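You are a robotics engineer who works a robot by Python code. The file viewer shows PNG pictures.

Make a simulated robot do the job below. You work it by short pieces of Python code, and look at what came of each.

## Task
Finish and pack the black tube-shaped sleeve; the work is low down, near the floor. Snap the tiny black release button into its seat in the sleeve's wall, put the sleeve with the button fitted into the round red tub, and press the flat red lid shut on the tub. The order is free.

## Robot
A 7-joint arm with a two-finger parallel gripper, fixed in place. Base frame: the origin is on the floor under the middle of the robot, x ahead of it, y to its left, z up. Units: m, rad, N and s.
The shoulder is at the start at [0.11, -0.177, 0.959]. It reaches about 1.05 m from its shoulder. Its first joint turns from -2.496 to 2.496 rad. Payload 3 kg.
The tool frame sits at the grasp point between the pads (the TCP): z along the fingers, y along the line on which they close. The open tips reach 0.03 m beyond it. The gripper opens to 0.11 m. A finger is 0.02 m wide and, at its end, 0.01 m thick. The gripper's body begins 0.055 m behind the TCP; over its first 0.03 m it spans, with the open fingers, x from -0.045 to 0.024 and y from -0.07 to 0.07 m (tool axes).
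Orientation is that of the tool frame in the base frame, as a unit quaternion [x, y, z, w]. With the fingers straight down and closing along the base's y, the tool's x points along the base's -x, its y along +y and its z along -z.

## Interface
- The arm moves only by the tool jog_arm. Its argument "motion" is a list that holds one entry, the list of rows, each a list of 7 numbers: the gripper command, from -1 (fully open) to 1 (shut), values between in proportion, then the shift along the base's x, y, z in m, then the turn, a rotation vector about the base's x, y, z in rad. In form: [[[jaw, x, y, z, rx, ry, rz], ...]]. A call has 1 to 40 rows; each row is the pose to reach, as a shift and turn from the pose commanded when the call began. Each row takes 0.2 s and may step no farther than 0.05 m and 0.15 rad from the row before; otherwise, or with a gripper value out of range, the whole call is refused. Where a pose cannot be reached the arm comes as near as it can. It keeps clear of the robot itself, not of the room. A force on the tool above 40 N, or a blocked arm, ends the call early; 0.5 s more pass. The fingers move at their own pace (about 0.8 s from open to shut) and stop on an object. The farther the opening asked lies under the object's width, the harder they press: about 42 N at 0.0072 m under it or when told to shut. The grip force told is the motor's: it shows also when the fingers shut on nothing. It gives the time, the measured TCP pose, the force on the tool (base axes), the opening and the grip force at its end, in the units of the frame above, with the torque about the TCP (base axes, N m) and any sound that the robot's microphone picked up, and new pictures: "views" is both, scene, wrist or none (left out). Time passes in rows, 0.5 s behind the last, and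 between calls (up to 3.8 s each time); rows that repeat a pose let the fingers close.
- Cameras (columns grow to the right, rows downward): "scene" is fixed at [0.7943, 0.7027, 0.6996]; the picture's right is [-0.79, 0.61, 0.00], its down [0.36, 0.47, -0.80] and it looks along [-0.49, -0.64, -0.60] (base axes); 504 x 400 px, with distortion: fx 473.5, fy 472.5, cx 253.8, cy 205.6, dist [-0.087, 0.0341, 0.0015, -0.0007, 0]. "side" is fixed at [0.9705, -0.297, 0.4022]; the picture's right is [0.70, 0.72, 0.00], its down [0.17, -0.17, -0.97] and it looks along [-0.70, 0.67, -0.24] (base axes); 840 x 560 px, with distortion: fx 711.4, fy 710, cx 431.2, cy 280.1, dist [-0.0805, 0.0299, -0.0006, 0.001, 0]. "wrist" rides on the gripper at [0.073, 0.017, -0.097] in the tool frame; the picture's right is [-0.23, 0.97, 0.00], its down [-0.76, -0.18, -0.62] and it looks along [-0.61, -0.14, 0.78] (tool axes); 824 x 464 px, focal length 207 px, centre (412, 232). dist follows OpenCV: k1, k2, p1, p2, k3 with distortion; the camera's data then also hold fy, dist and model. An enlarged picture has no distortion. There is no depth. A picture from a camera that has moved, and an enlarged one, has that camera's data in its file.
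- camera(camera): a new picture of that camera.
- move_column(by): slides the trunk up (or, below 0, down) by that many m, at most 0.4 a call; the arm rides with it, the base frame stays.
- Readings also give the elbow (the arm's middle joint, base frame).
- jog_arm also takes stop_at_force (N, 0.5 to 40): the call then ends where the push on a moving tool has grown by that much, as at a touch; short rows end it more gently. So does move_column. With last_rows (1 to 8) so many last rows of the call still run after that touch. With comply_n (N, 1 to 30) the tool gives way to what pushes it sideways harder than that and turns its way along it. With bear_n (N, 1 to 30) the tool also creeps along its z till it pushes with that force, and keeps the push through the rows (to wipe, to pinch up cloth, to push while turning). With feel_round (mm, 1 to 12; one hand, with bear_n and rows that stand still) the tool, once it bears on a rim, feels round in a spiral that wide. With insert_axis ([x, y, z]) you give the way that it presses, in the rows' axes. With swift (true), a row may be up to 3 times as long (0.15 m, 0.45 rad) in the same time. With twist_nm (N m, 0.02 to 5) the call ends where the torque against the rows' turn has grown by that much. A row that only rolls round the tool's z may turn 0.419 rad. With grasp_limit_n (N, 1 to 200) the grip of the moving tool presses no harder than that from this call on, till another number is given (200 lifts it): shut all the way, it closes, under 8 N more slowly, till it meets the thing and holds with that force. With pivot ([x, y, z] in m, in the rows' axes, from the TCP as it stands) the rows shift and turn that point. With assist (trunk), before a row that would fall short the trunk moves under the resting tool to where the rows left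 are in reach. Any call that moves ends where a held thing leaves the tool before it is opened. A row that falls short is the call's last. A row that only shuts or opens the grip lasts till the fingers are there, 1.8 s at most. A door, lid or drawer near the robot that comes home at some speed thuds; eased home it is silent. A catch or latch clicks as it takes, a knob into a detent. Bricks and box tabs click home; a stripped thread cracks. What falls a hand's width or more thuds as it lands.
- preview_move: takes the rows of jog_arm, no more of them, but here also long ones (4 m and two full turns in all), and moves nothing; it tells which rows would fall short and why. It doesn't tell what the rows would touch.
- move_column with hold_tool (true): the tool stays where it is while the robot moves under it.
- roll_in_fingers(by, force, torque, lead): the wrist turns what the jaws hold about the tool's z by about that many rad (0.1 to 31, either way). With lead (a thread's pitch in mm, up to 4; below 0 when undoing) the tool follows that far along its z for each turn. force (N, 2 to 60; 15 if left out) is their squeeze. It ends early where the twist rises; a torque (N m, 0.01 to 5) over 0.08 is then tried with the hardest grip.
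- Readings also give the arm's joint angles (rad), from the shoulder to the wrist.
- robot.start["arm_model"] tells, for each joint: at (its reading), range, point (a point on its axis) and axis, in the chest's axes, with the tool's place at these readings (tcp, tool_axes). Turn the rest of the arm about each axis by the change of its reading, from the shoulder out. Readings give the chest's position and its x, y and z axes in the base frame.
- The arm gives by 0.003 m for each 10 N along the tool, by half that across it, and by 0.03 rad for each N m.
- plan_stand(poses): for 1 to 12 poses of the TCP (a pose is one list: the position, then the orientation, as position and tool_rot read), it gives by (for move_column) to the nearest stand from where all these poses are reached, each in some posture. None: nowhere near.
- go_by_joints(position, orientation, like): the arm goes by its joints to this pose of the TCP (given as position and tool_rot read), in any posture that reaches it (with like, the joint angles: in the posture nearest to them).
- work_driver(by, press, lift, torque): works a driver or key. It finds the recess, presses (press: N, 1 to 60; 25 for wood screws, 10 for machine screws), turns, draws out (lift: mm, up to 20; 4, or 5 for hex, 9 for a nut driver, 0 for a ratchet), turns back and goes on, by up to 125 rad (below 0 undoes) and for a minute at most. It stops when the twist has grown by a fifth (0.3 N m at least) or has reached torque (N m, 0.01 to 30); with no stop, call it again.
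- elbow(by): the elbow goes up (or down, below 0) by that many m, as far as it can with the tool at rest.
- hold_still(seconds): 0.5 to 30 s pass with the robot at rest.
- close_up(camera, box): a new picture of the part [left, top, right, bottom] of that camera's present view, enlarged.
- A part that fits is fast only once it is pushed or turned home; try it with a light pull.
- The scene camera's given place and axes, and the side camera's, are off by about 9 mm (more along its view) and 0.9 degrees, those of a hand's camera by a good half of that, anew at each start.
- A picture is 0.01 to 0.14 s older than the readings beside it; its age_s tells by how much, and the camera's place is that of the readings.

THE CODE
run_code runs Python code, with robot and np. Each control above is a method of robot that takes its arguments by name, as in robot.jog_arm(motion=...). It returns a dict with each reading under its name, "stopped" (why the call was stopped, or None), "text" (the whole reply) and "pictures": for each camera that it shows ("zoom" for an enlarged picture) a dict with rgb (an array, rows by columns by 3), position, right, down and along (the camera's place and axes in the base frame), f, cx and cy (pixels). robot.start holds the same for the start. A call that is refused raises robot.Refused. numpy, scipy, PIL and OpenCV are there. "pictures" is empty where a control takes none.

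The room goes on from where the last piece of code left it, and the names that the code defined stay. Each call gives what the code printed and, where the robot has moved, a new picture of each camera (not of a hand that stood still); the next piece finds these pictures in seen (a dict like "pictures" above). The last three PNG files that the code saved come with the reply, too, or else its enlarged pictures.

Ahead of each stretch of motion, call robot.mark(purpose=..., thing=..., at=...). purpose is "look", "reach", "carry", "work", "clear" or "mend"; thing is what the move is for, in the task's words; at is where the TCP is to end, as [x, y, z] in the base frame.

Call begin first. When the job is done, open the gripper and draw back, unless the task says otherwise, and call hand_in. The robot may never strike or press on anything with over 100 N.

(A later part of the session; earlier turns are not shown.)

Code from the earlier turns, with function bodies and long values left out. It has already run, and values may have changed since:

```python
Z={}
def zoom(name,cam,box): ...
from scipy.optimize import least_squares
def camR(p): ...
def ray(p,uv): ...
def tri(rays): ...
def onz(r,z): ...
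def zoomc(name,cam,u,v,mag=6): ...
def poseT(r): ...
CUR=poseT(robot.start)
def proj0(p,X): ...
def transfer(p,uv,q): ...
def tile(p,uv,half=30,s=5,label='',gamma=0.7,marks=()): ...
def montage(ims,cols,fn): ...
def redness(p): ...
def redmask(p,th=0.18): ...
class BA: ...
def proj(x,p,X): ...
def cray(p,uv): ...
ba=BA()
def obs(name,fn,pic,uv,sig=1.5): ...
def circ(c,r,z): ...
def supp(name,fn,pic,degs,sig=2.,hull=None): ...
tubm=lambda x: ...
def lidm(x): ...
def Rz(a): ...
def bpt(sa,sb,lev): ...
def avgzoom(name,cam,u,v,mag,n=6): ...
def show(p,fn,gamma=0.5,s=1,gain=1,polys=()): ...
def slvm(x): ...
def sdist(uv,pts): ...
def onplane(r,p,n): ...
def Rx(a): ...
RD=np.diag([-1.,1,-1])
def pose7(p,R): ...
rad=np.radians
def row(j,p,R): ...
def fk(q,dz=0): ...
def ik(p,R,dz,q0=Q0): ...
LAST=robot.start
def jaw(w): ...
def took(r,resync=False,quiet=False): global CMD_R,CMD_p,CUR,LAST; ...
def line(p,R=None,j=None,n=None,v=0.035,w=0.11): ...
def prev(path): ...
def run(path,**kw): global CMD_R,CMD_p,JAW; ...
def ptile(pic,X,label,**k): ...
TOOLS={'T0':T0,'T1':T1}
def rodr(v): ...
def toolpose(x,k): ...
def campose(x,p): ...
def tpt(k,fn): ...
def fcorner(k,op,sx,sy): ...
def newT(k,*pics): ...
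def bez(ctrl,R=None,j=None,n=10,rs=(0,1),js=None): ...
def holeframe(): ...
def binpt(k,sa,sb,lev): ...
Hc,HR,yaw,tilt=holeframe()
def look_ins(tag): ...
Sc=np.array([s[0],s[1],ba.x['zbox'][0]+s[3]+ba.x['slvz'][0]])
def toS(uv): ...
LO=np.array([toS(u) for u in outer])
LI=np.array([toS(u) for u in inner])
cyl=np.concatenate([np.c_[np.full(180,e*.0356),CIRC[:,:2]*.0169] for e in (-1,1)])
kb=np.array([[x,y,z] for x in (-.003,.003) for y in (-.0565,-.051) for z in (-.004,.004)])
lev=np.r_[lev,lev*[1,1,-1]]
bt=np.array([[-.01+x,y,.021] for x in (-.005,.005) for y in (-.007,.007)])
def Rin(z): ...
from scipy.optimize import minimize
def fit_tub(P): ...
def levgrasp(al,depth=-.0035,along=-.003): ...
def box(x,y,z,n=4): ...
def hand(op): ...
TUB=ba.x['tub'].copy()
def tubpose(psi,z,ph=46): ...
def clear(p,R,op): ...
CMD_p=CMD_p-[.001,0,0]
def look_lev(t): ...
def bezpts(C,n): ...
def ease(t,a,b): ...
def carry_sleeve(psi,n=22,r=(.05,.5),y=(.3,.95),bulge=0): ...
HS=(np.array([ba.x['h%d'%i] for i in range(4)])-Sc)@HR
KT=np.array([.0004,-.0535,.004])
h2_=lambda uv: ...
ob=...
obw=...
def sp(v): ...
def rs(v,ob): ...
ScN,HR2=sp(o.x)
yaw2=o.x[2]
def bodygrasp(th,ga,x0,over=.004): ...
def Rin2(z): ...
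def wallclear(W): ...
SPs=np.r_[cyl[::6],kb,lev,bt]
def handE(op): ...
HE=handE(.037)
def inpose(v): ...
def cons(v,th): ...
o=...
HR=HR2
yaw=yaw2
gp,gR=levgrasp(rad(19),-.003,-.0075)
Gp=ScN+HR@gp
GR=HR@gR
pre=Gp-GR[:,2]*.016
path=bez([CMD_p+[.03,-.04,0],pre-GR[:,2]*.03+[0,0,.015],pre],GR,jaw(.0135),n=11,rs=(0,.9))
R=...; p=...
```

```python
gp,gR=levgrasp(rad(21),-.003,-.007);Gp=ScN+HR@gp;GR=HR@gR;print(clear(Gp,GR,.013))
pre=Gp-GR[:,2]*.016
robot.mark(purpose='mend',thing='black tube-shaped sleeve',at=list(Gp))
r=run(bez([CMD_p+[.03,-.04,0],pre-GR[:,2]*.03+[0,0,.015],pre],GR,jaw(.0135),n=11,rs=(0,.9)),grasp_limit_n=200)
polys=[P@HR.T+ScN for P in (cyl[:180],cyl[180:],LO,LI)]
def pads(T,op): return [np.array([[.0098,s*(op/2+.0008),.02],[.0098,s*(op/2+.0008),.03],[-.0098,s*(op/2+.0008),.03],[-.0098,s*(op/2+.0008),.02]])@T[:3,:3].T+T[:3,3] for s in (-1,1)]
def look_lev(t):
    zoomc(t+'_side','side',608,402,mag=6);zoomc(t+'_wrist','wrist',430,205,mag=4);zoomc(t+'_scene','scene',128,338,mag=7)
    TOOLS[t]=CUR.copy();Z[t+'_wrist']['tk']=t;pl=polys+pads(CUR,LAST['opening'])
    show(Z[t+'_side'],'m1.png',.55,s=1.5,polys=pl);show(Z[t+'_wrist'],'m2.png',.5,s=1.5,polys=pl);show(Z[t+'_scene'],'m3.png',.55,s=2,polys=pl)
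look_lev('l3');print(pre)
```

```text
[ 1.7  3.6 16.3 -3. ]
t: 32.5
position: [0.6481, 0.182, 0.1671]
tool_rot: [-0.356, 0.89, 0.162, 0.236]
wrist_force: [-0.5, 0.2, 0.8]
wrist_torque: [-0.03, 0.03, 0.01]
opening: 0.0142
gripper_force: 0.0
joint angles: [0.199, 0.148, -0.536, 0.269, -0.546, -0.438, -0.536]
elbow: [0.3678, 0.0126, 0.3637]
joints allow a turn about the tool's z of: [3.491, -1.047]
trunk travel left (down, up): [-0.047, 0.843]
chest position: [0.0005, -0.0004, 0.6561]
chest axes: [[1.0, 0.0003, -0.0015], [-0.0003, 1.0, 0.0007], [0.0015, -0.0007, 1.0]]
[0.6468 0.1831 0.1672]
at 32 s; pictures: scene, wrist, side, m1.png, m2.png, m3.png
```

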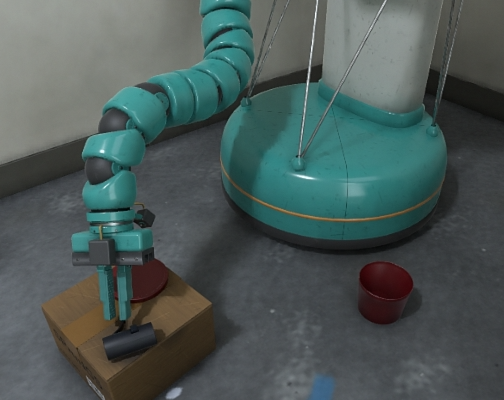

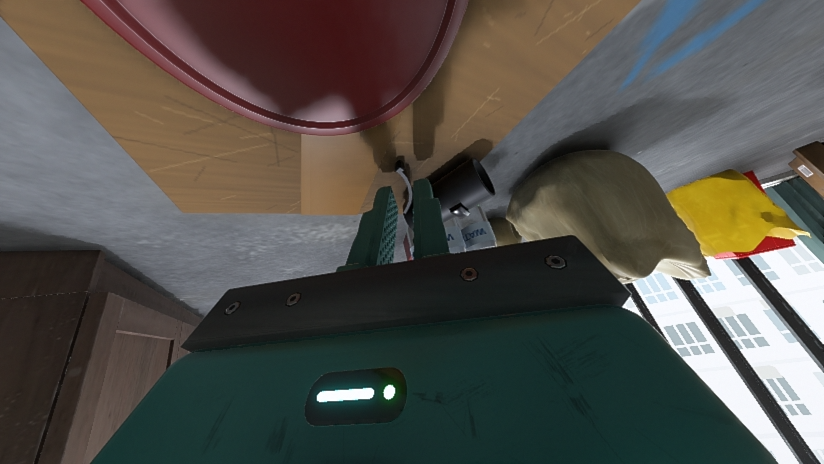

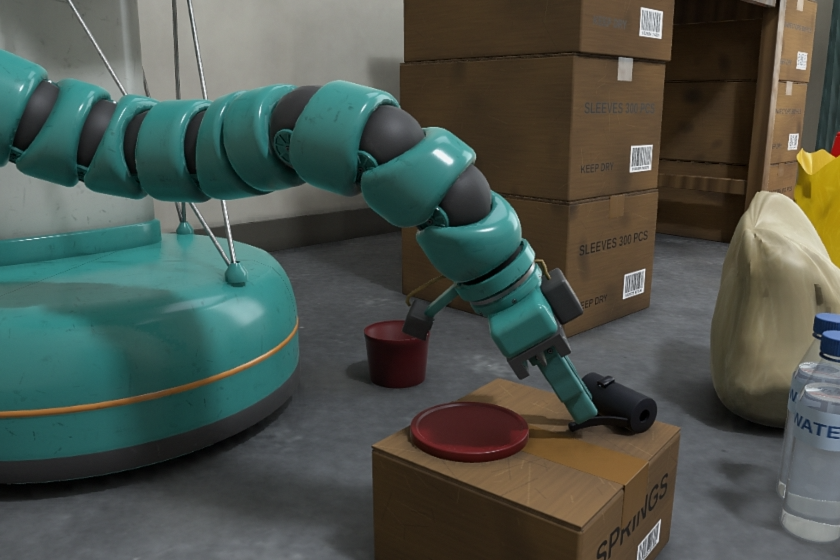

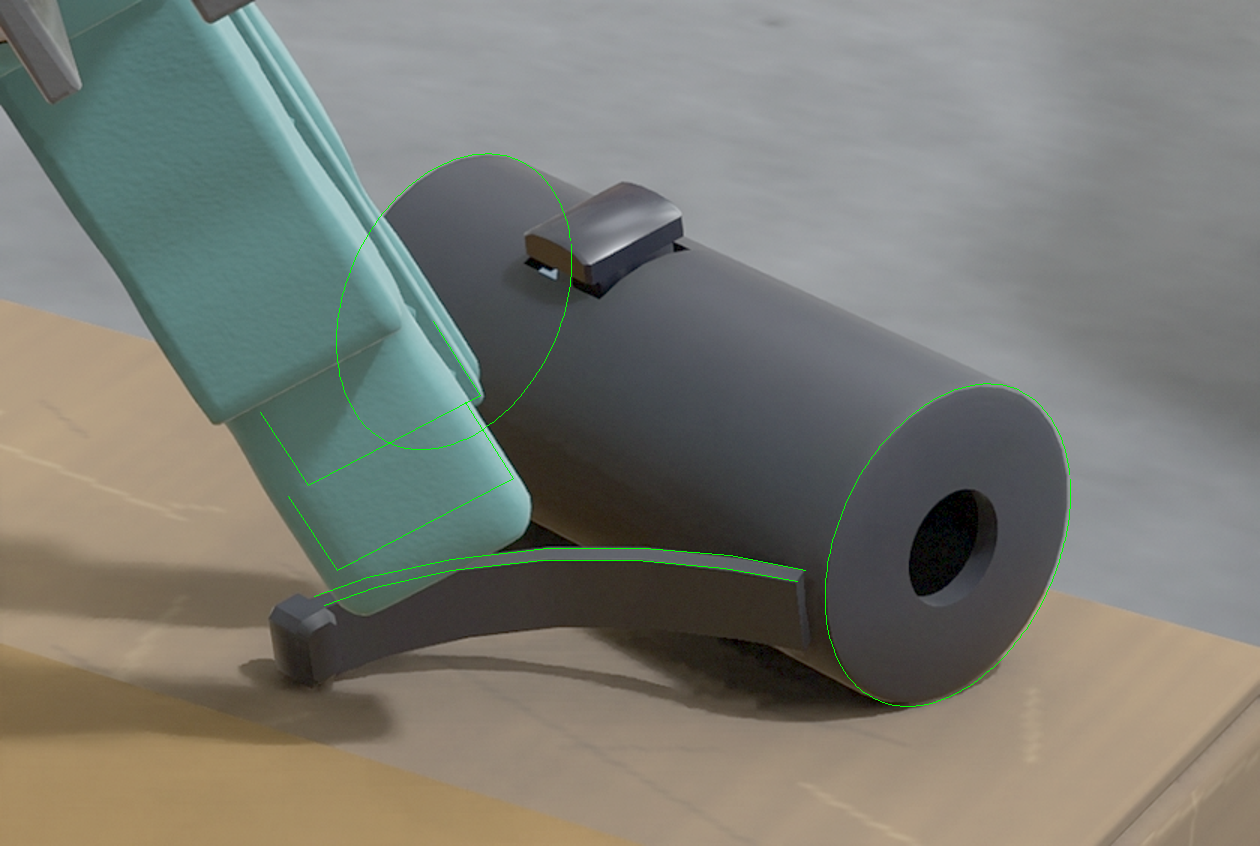

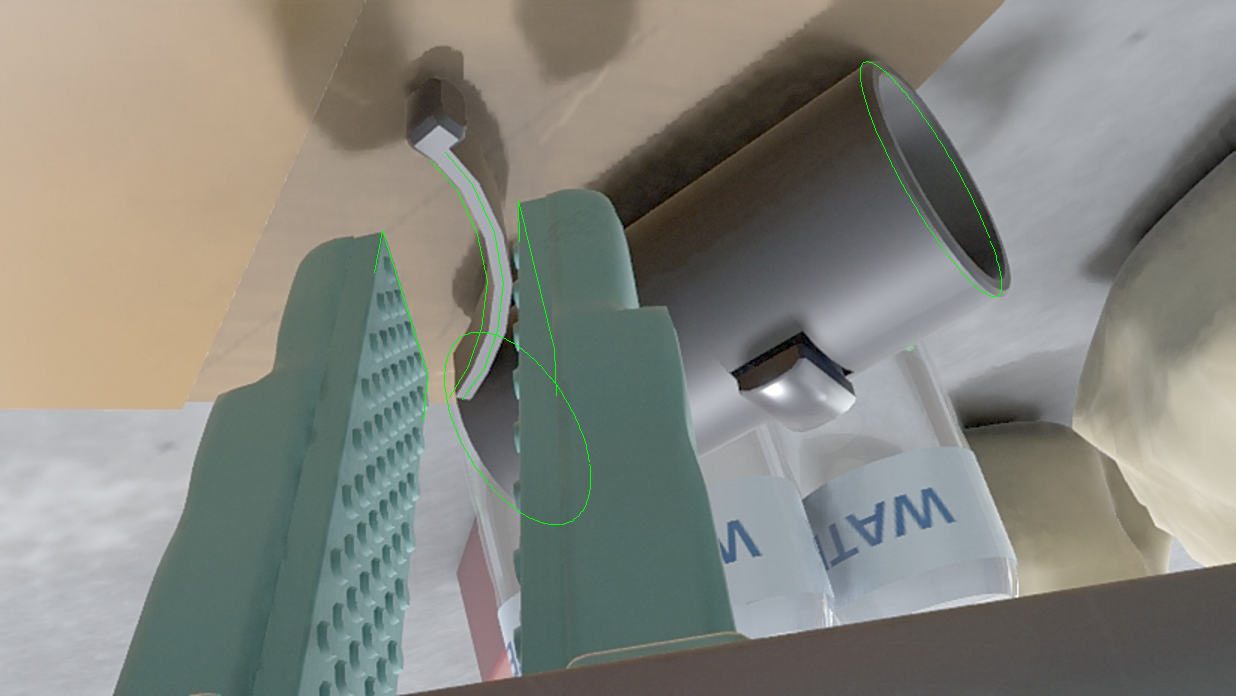

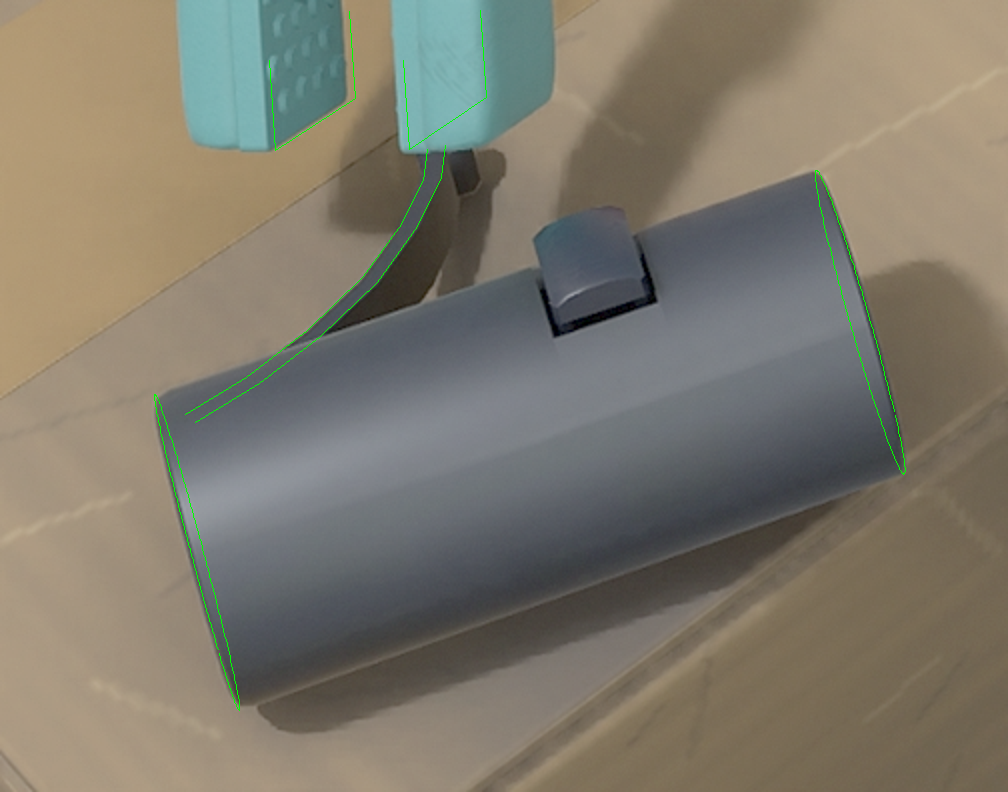

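```python
CMD_p=np.array([.6487,.1821,.1671])
def carry_sleeve(psi,n=24,r=(.05,.5),y=(.3,.95),bulge=0,start=None,ph=46):
    end=np.array([TUB[0],TUB[1],.11]);st=ScN+[0,0,.012] if start is None else start
    t,P=bezpts([st,ScN+[0,0,.07],[.58+bulge,.37+bulge,.18],[.34,.44+bulge,.15],end+[0,0,.035],end],n)
    out=[]
    for a,b,p in zip(ease(t,*r),ease(t,*y),P):
        R=Rz(yaw+(psi-yaw)*b)@Rx(tilt+(-rad(ph)-tilt)*a);out.append((1,p+R@gp,R@gR))
    return out
for r_ in ((.05,.9),(.05,.75),(.05,.65)):
 for psi in (35,50,65,80):
    pc=carry_sleeve(rad(psi),r=r_);print(r_,psi,prev([(0,Gp,GR),(0,Gp+[0,0,.012],GR)]+pc+[(1,*tubpose(rad(psi),.06)),(1,*tubpose(rad(psi),.015))])[:190])
```

```text
(0.05, 0.9) 35 every row is in reach
(0.05, 0.9) 50 every row is in reach
(0.05, 0.9) 65 every row is in reach
(0.05, 0.9) 80 would fall short: row 24, 25 (row 24: joint 2, 3, 4 at its end (1 is at the shoulder); short by 0.006 m and 0.017 rad; the last pose is in reach with the trunk moved by 0.05 m; with assist t
(0.05, 0.75) 35 every row is in reach
(0.05, 0.75) 50 every row is in reach
(0.05, 0.75) 65 every row is in reach
(0.05, 0.75) 80 would fall short: row 24, 25 (row 24: joint 2, 3, 4 at its end (1 is at the shoulder); short by 0.006 m and 0.017 rad; the last pose is in reach with the trunk moved by 0.05 m; with assist t
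(0.05, 0.65) 35 would fall short: row 15, 16, 17 (row 15: the arm can't take that pose from this posture; short by 0.01 m and 0.035 rad; another posture of the arm reaches the last pose; with assist the rob
(0.05, 0.65) 50 every row is in reach
(0.05, 0.65) 65 every row is in reach
(0.05, 0.65) 80 would fall short: row 24, 25 (row 24: joint 2, 3, 4 at its end (1 is at the shoulder); short by 0.006 m and 0.017 rad; the last pose is in reach with the trunk moved by 0.05 m; with assist t
at 32 s; pictures: scene, wrist, side
```

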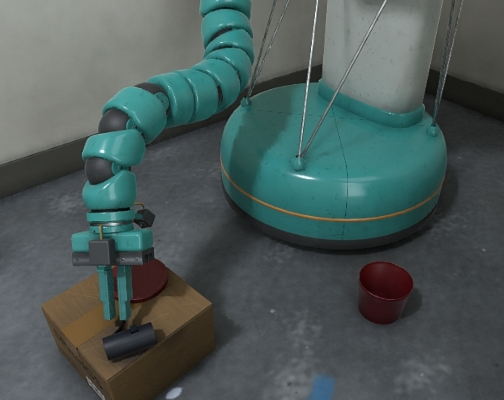

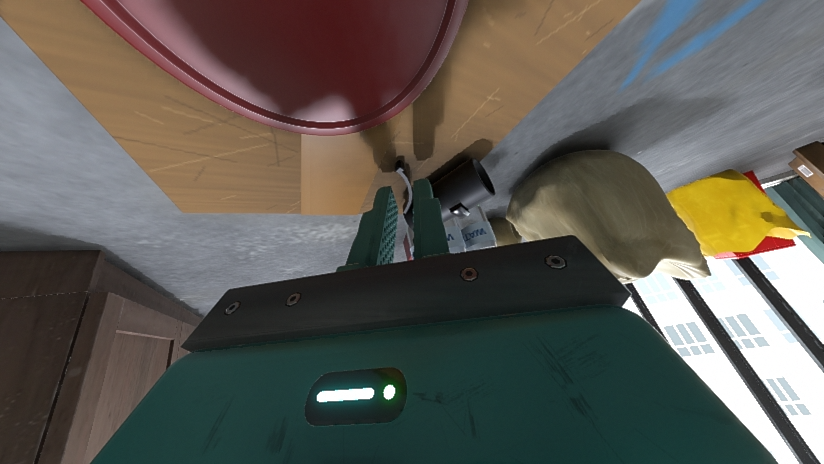

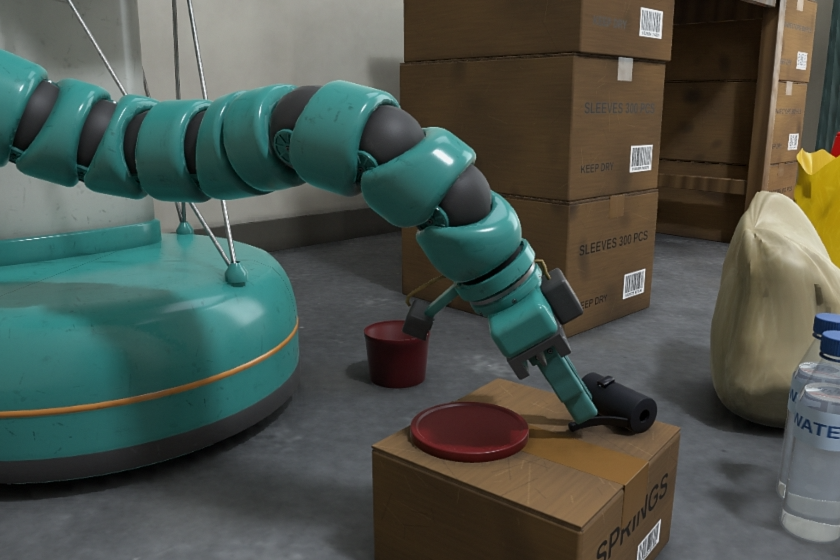

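```python
r=run(bez([pre+GR[:,2]*.004,Gp],GR,n=5),stop_at_force=4)
if not r['stopped']:
    r=run([(1,Gp,GR)],grasp_limit_n=200)
look_lev('l4');print(Gp)
```

```text
t: 33.9
position: [0.65, 0.1912, 0.153]
tool_rot: [-0.356, 0.89, 0.162, 0.235]
wrist_force: [-0.7, 0.7, 0.1]
wrist_torque: [0.01, 0.02, 0.0]
opening: 0.0142
gripper_force: 0.1
joint angles: [0.176, 0.161, -0.51, 0.255, -0.497, -0.424, -0.496]
elbow: [0.3713, 0.0085, 0.3544]
joints allow a turn about the tool's z of: [3.491, -2.443]
trunk travel left (down, up): [-0.047, 0.843]
chest position: [0.0017, -0.0003, 0.6533]
chest axes: [[1.0, -0.0001, -0.0016], [0.0001, 1.0, 0.0005], [0.0016, -0.0005, 1.0]]
t: 34.5
position: [0.65, 0.1913, 0.1534]
tool_rot: [-0.355, 0.89, 0.163, 0.234]
wrist_force: [-0.2, -0.6, 0.3]
mean force: [0.37, 0.18, -0.22]
wrist_torque: [0.04, 0.01, 0.03]
opening: 0.0031
gripper_force: 41.8
joint angles: [0.178, 0.161, -0.51, 0.255, -0.496, -0.424, -0.496]
elbow: [0.3713, 0.0085, 0.3544]
joints allow a turn about the tool's z of: [3.491, -2.443]
trunk travel left (down, up): [-0.047, 0.843]
chest position: [0.0017, -0.0002, 0.6534]
chest axes: [[1.0, 0.0, -0.0015], [0.0, 1.0, 0.0005], [0.0015, -0.0005, 1.0]]
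[0.6517 0.1904 0.1538]
at 34 s; pictures: scene, wrist, side, m1.png, m2.png, m3.png
```

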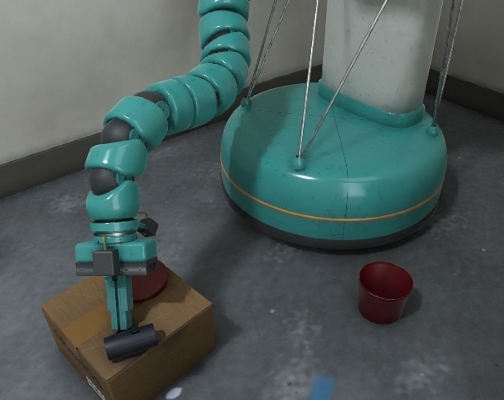

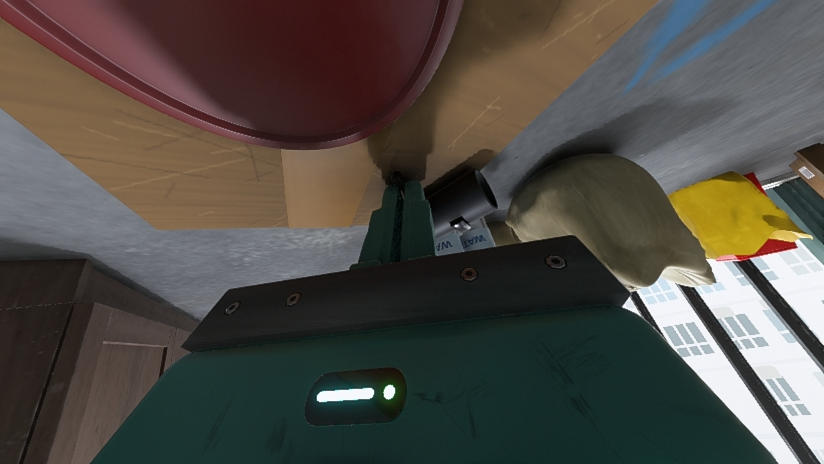

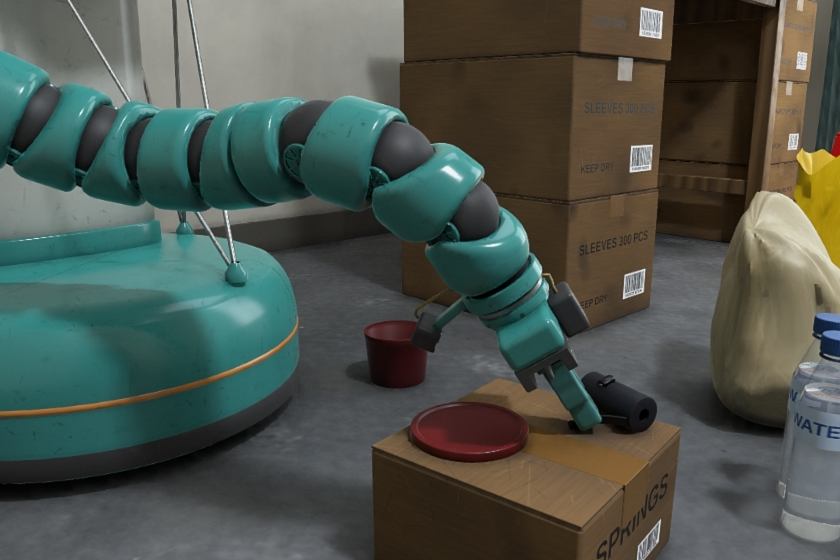

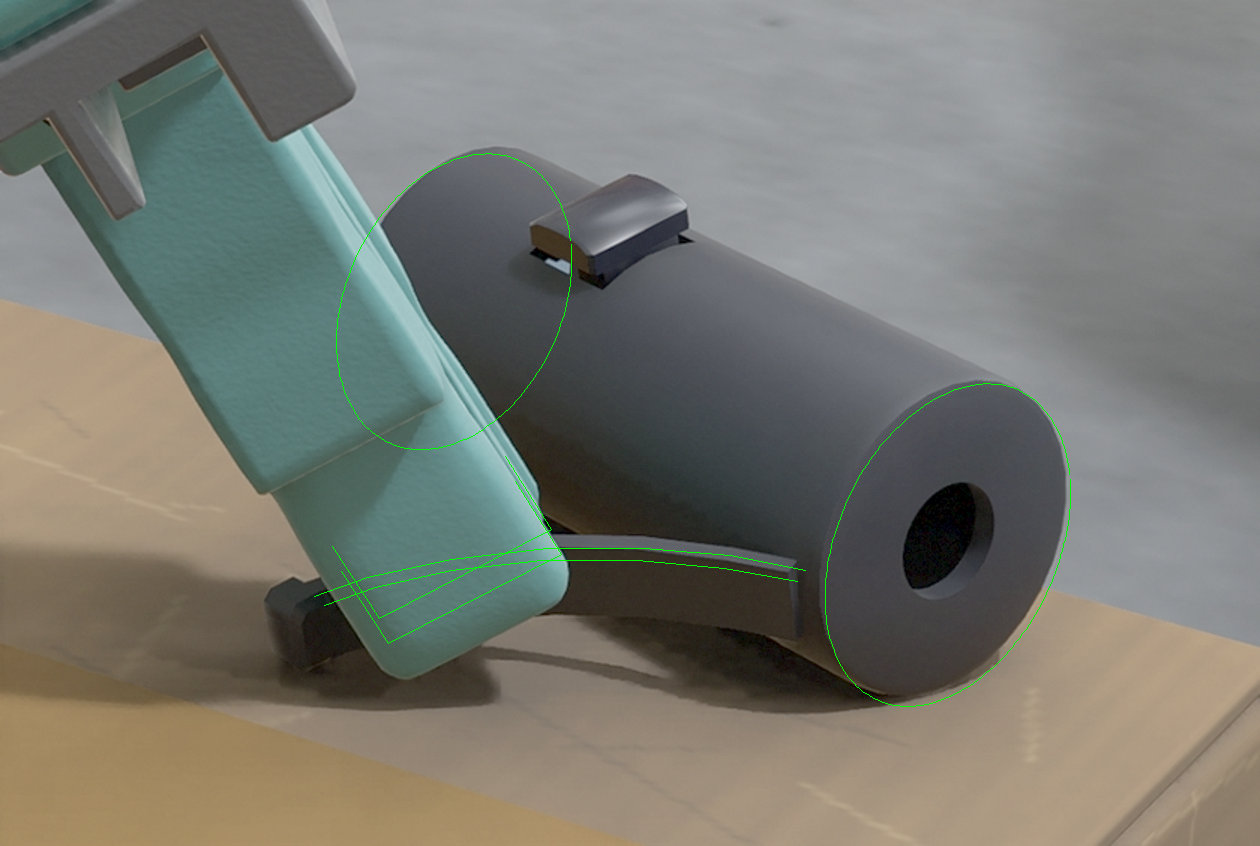

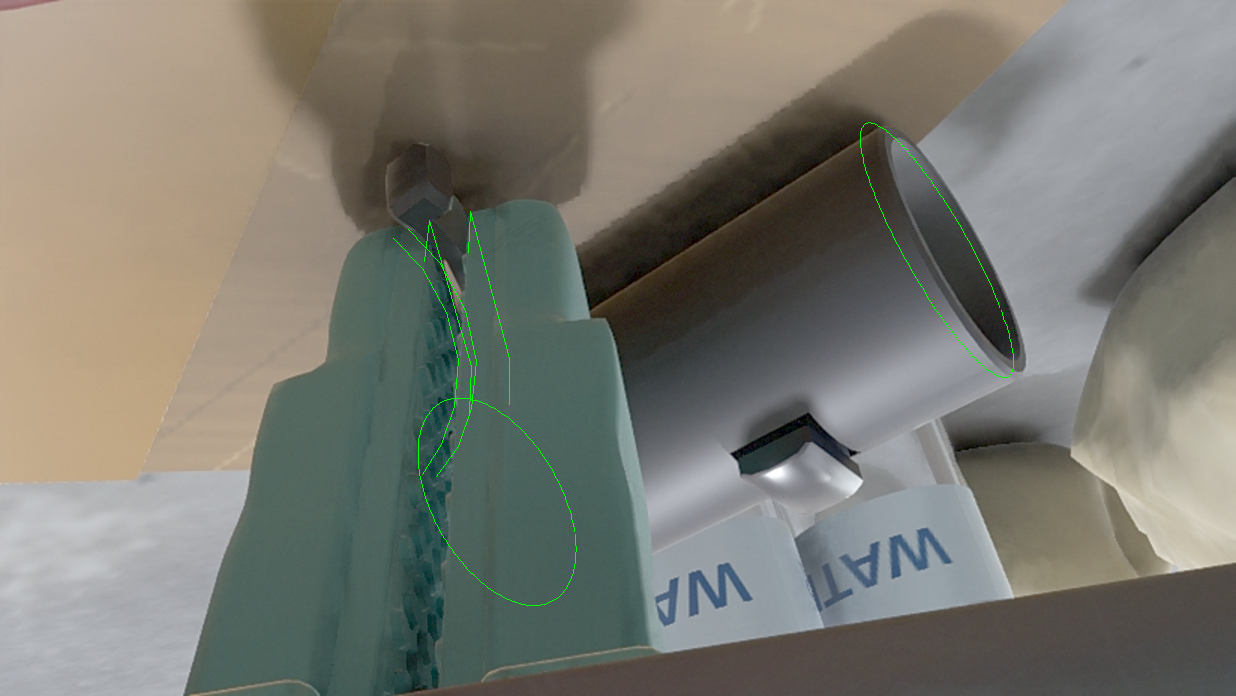

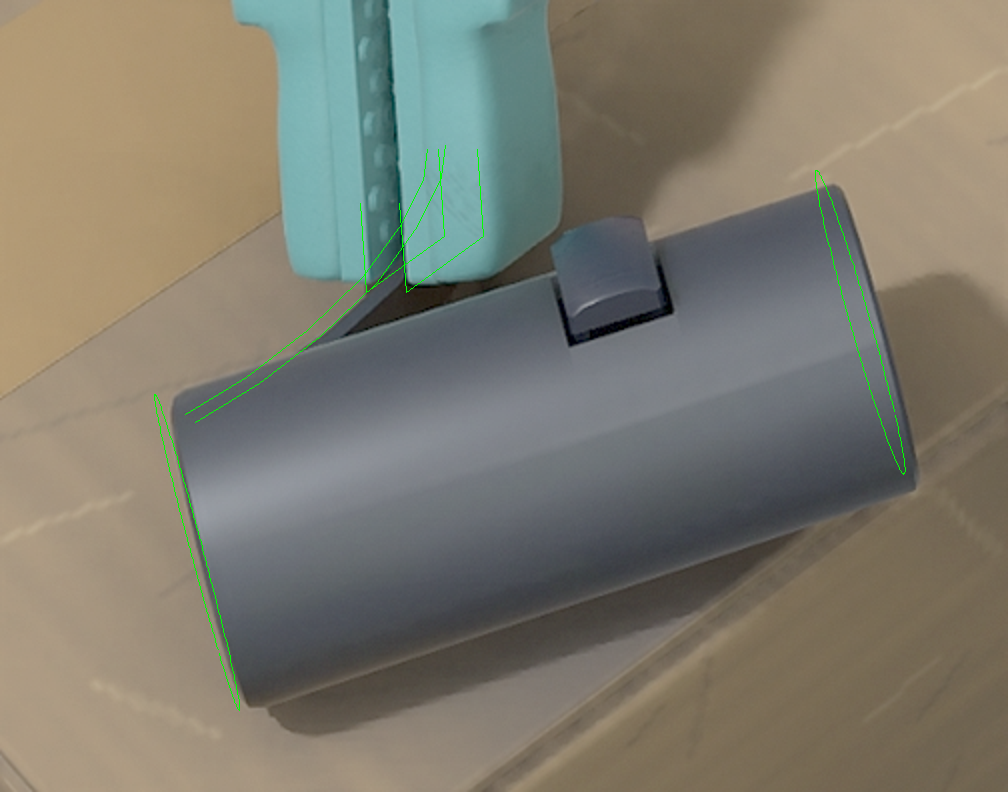

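```python
PSI=rad(52)
robot.mark(purpose='carry',thing='black tube-shaped sleeve',at=list(tubpose(PSI,.0185)[0]))
r=run(line(Gp+[0,0,.008],n=3))
look_lev('l5')
```

```text
t: 35.3
position: [0.6499, 0.1907, 0.1631]
tool_rot: [-0.355, 0.891, 0.162, 0.234]
wrist_force: [-0.4, -0.1, -0.4]
wrist_torque: [0.0, 0.0, 0.03]
opening: 0.0031
gripper_force: 42.3
joint angles: [0.169, 0.161, -0.513, 0.262, -0.504, -0.433, -0.497]
elbow: [0.3745, 0.0126, 0.3558]
joints allow a turn about the tool's z of: [3.491, -2.443]
trunk travel left (down, up): [-0.047, 0.843]
chest position: [0.0017, -0.0002, 0.6534]
chest axes: [[1.0, 0.0, -0.0016], [0.0, 1.0, 0.0005], [0.0016, -0.0005, 1.0]]
at 35 s; pictures: scene, wrist, side, m1.png, m2.png, m3.png
```

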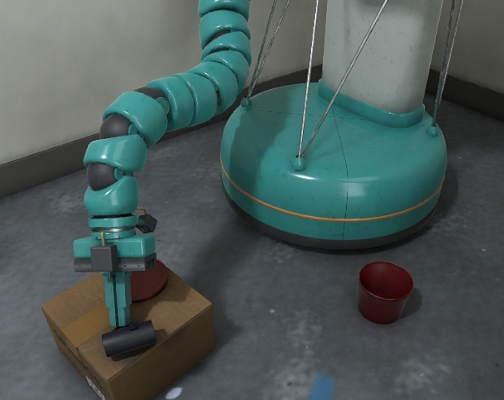

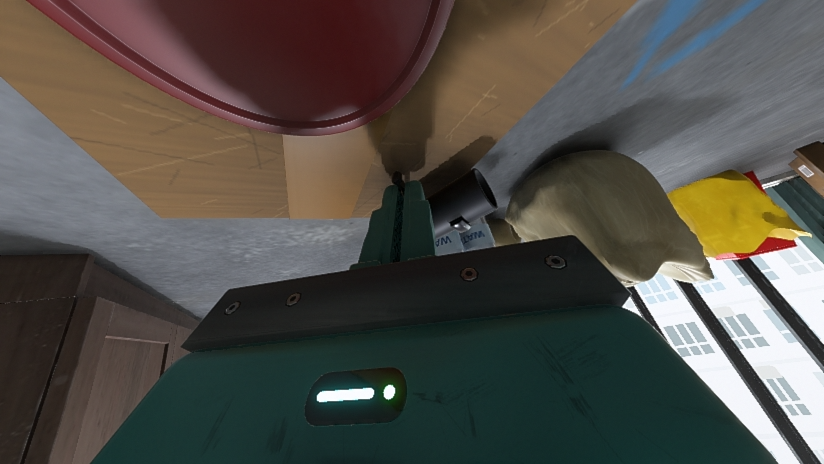

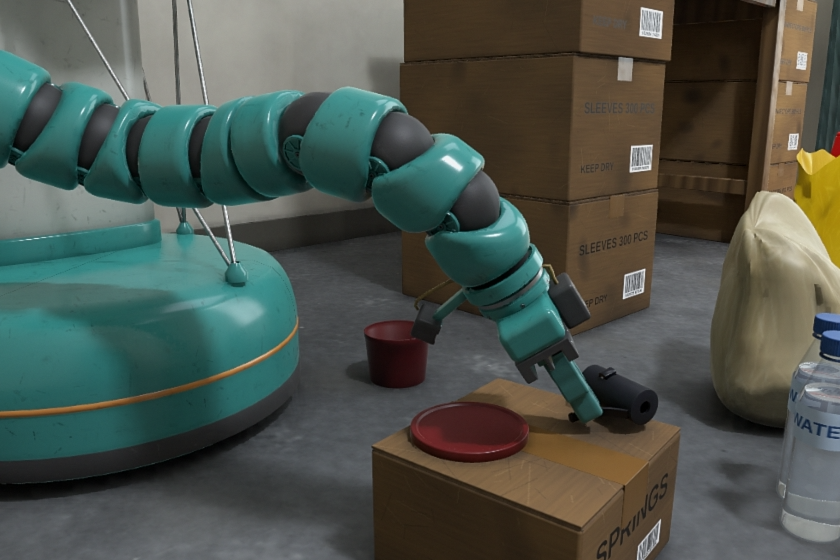

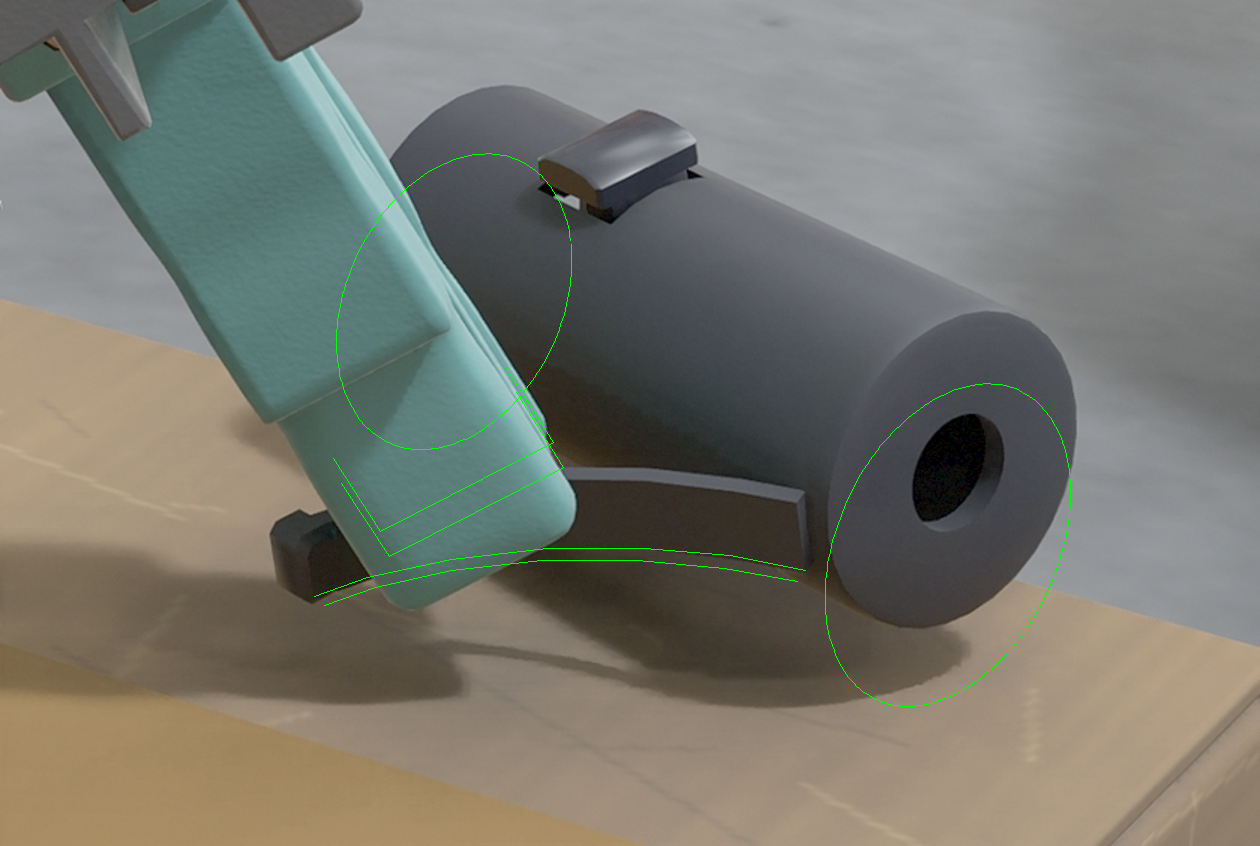

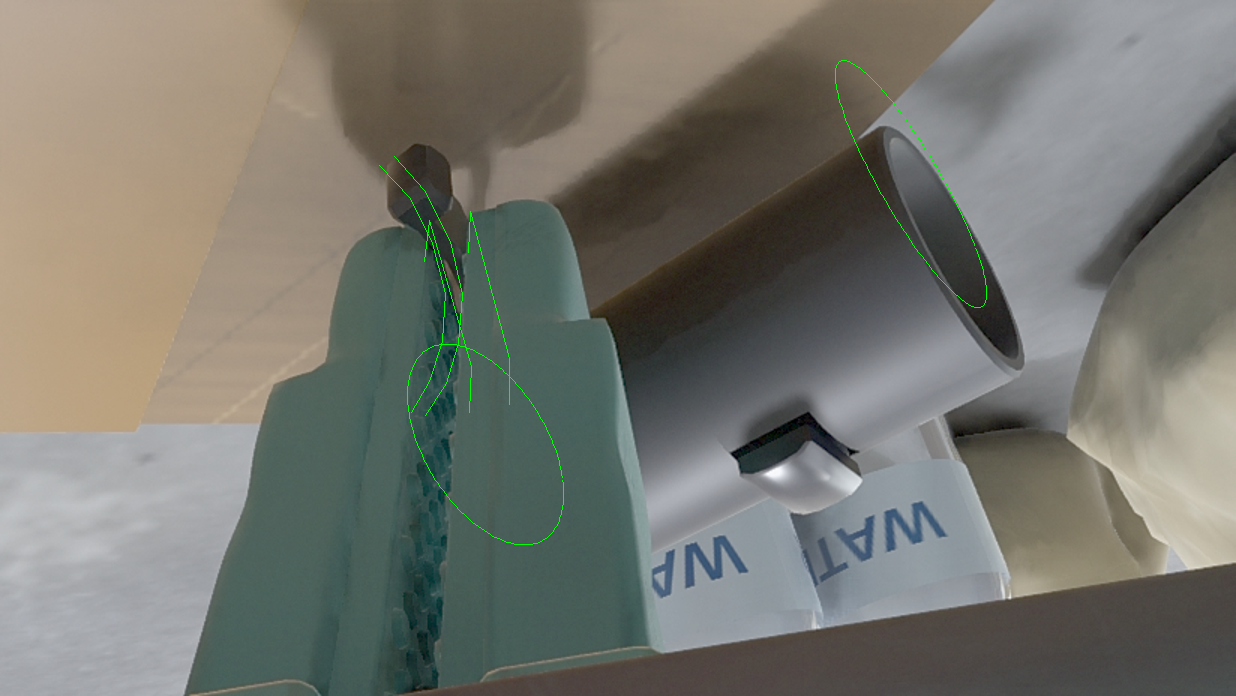

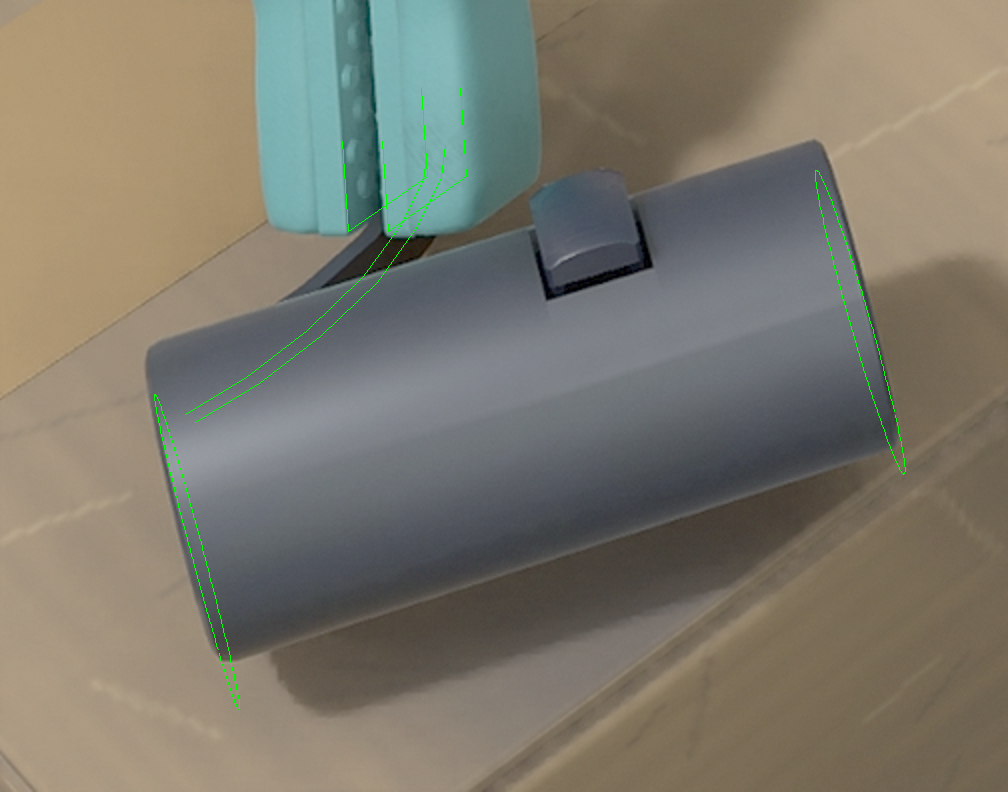

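```python
PSI=rad(50)
path=carry_sleeve(PSI,n=28,r=(.05,.8),start=ScN+[0,0,.008]);t=prev(path+[(1,*tubpose(PSI,.06)),(1,*tubpose(PSI,.015))]);print(t)
def look_tub(t):
    zoomc(t+'_side','side',397,335,mag=5);zoomc(t+'_wrist','wrist',420,175,mag=2.6);zoomc(t+'_scene','scene',388,278,mag=4.5)
    TOOLS[t]=CUR.copy();Z[t+'_wrist']['tk']=t
    toW=lambda P:(P-gp)@gR@CUR[:3,:3].T+CUR[:3,3]
    pl=[toW(P) for P in (cyl[:180],cyl[180:],LO,LI)]+[circ(TUB,TUB[2],TUB[3])]+pads(CUR,LAST['opening'])
    show(Z[t+'_side'],'m1.png',.5,s=2,polys=pl);show(Z[t+'_wrist'],'m2.png',.5,s=2,polys=pl);show(Z[t+'_scene'],'m3.png',.5,s=3,polys=pl)
if 'every' in t:
    r=run(path);look_tub('t2')
```

```text
every row is in reach
t: 41.4
position: [0.2289, 0.3537, 0.1637]
tool_rot: [0.806, -0.533, 0.247, -0.068]
wrist_force: [0.0, -0.3, -0.3]
wrist_torque: [0.0, -0.01, 0.01]
opening: 0.003
gripper_force: 42.1
joint angles: [-0.843, 0.552, -0.538, -0.175, -0.347, -0.421, 0.096]
elbow: [0.1448, 0.2395, 0.5244]
joints allow a turn about the tool's z of: [2.967, -2.967]
trunk travel left (down, up): [-0.047, 0.843]
chest position: [-0.0002, 0.0003, 0.6564]
chest axes: [[1.0, 0.0, -0.0005], [0.0, 1.0, -0.0007], [0.0005, 0.0007, 1.0]]
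at 41 s; pictures: scene, wrist, side, m1.png, m2.png, m3.png
```

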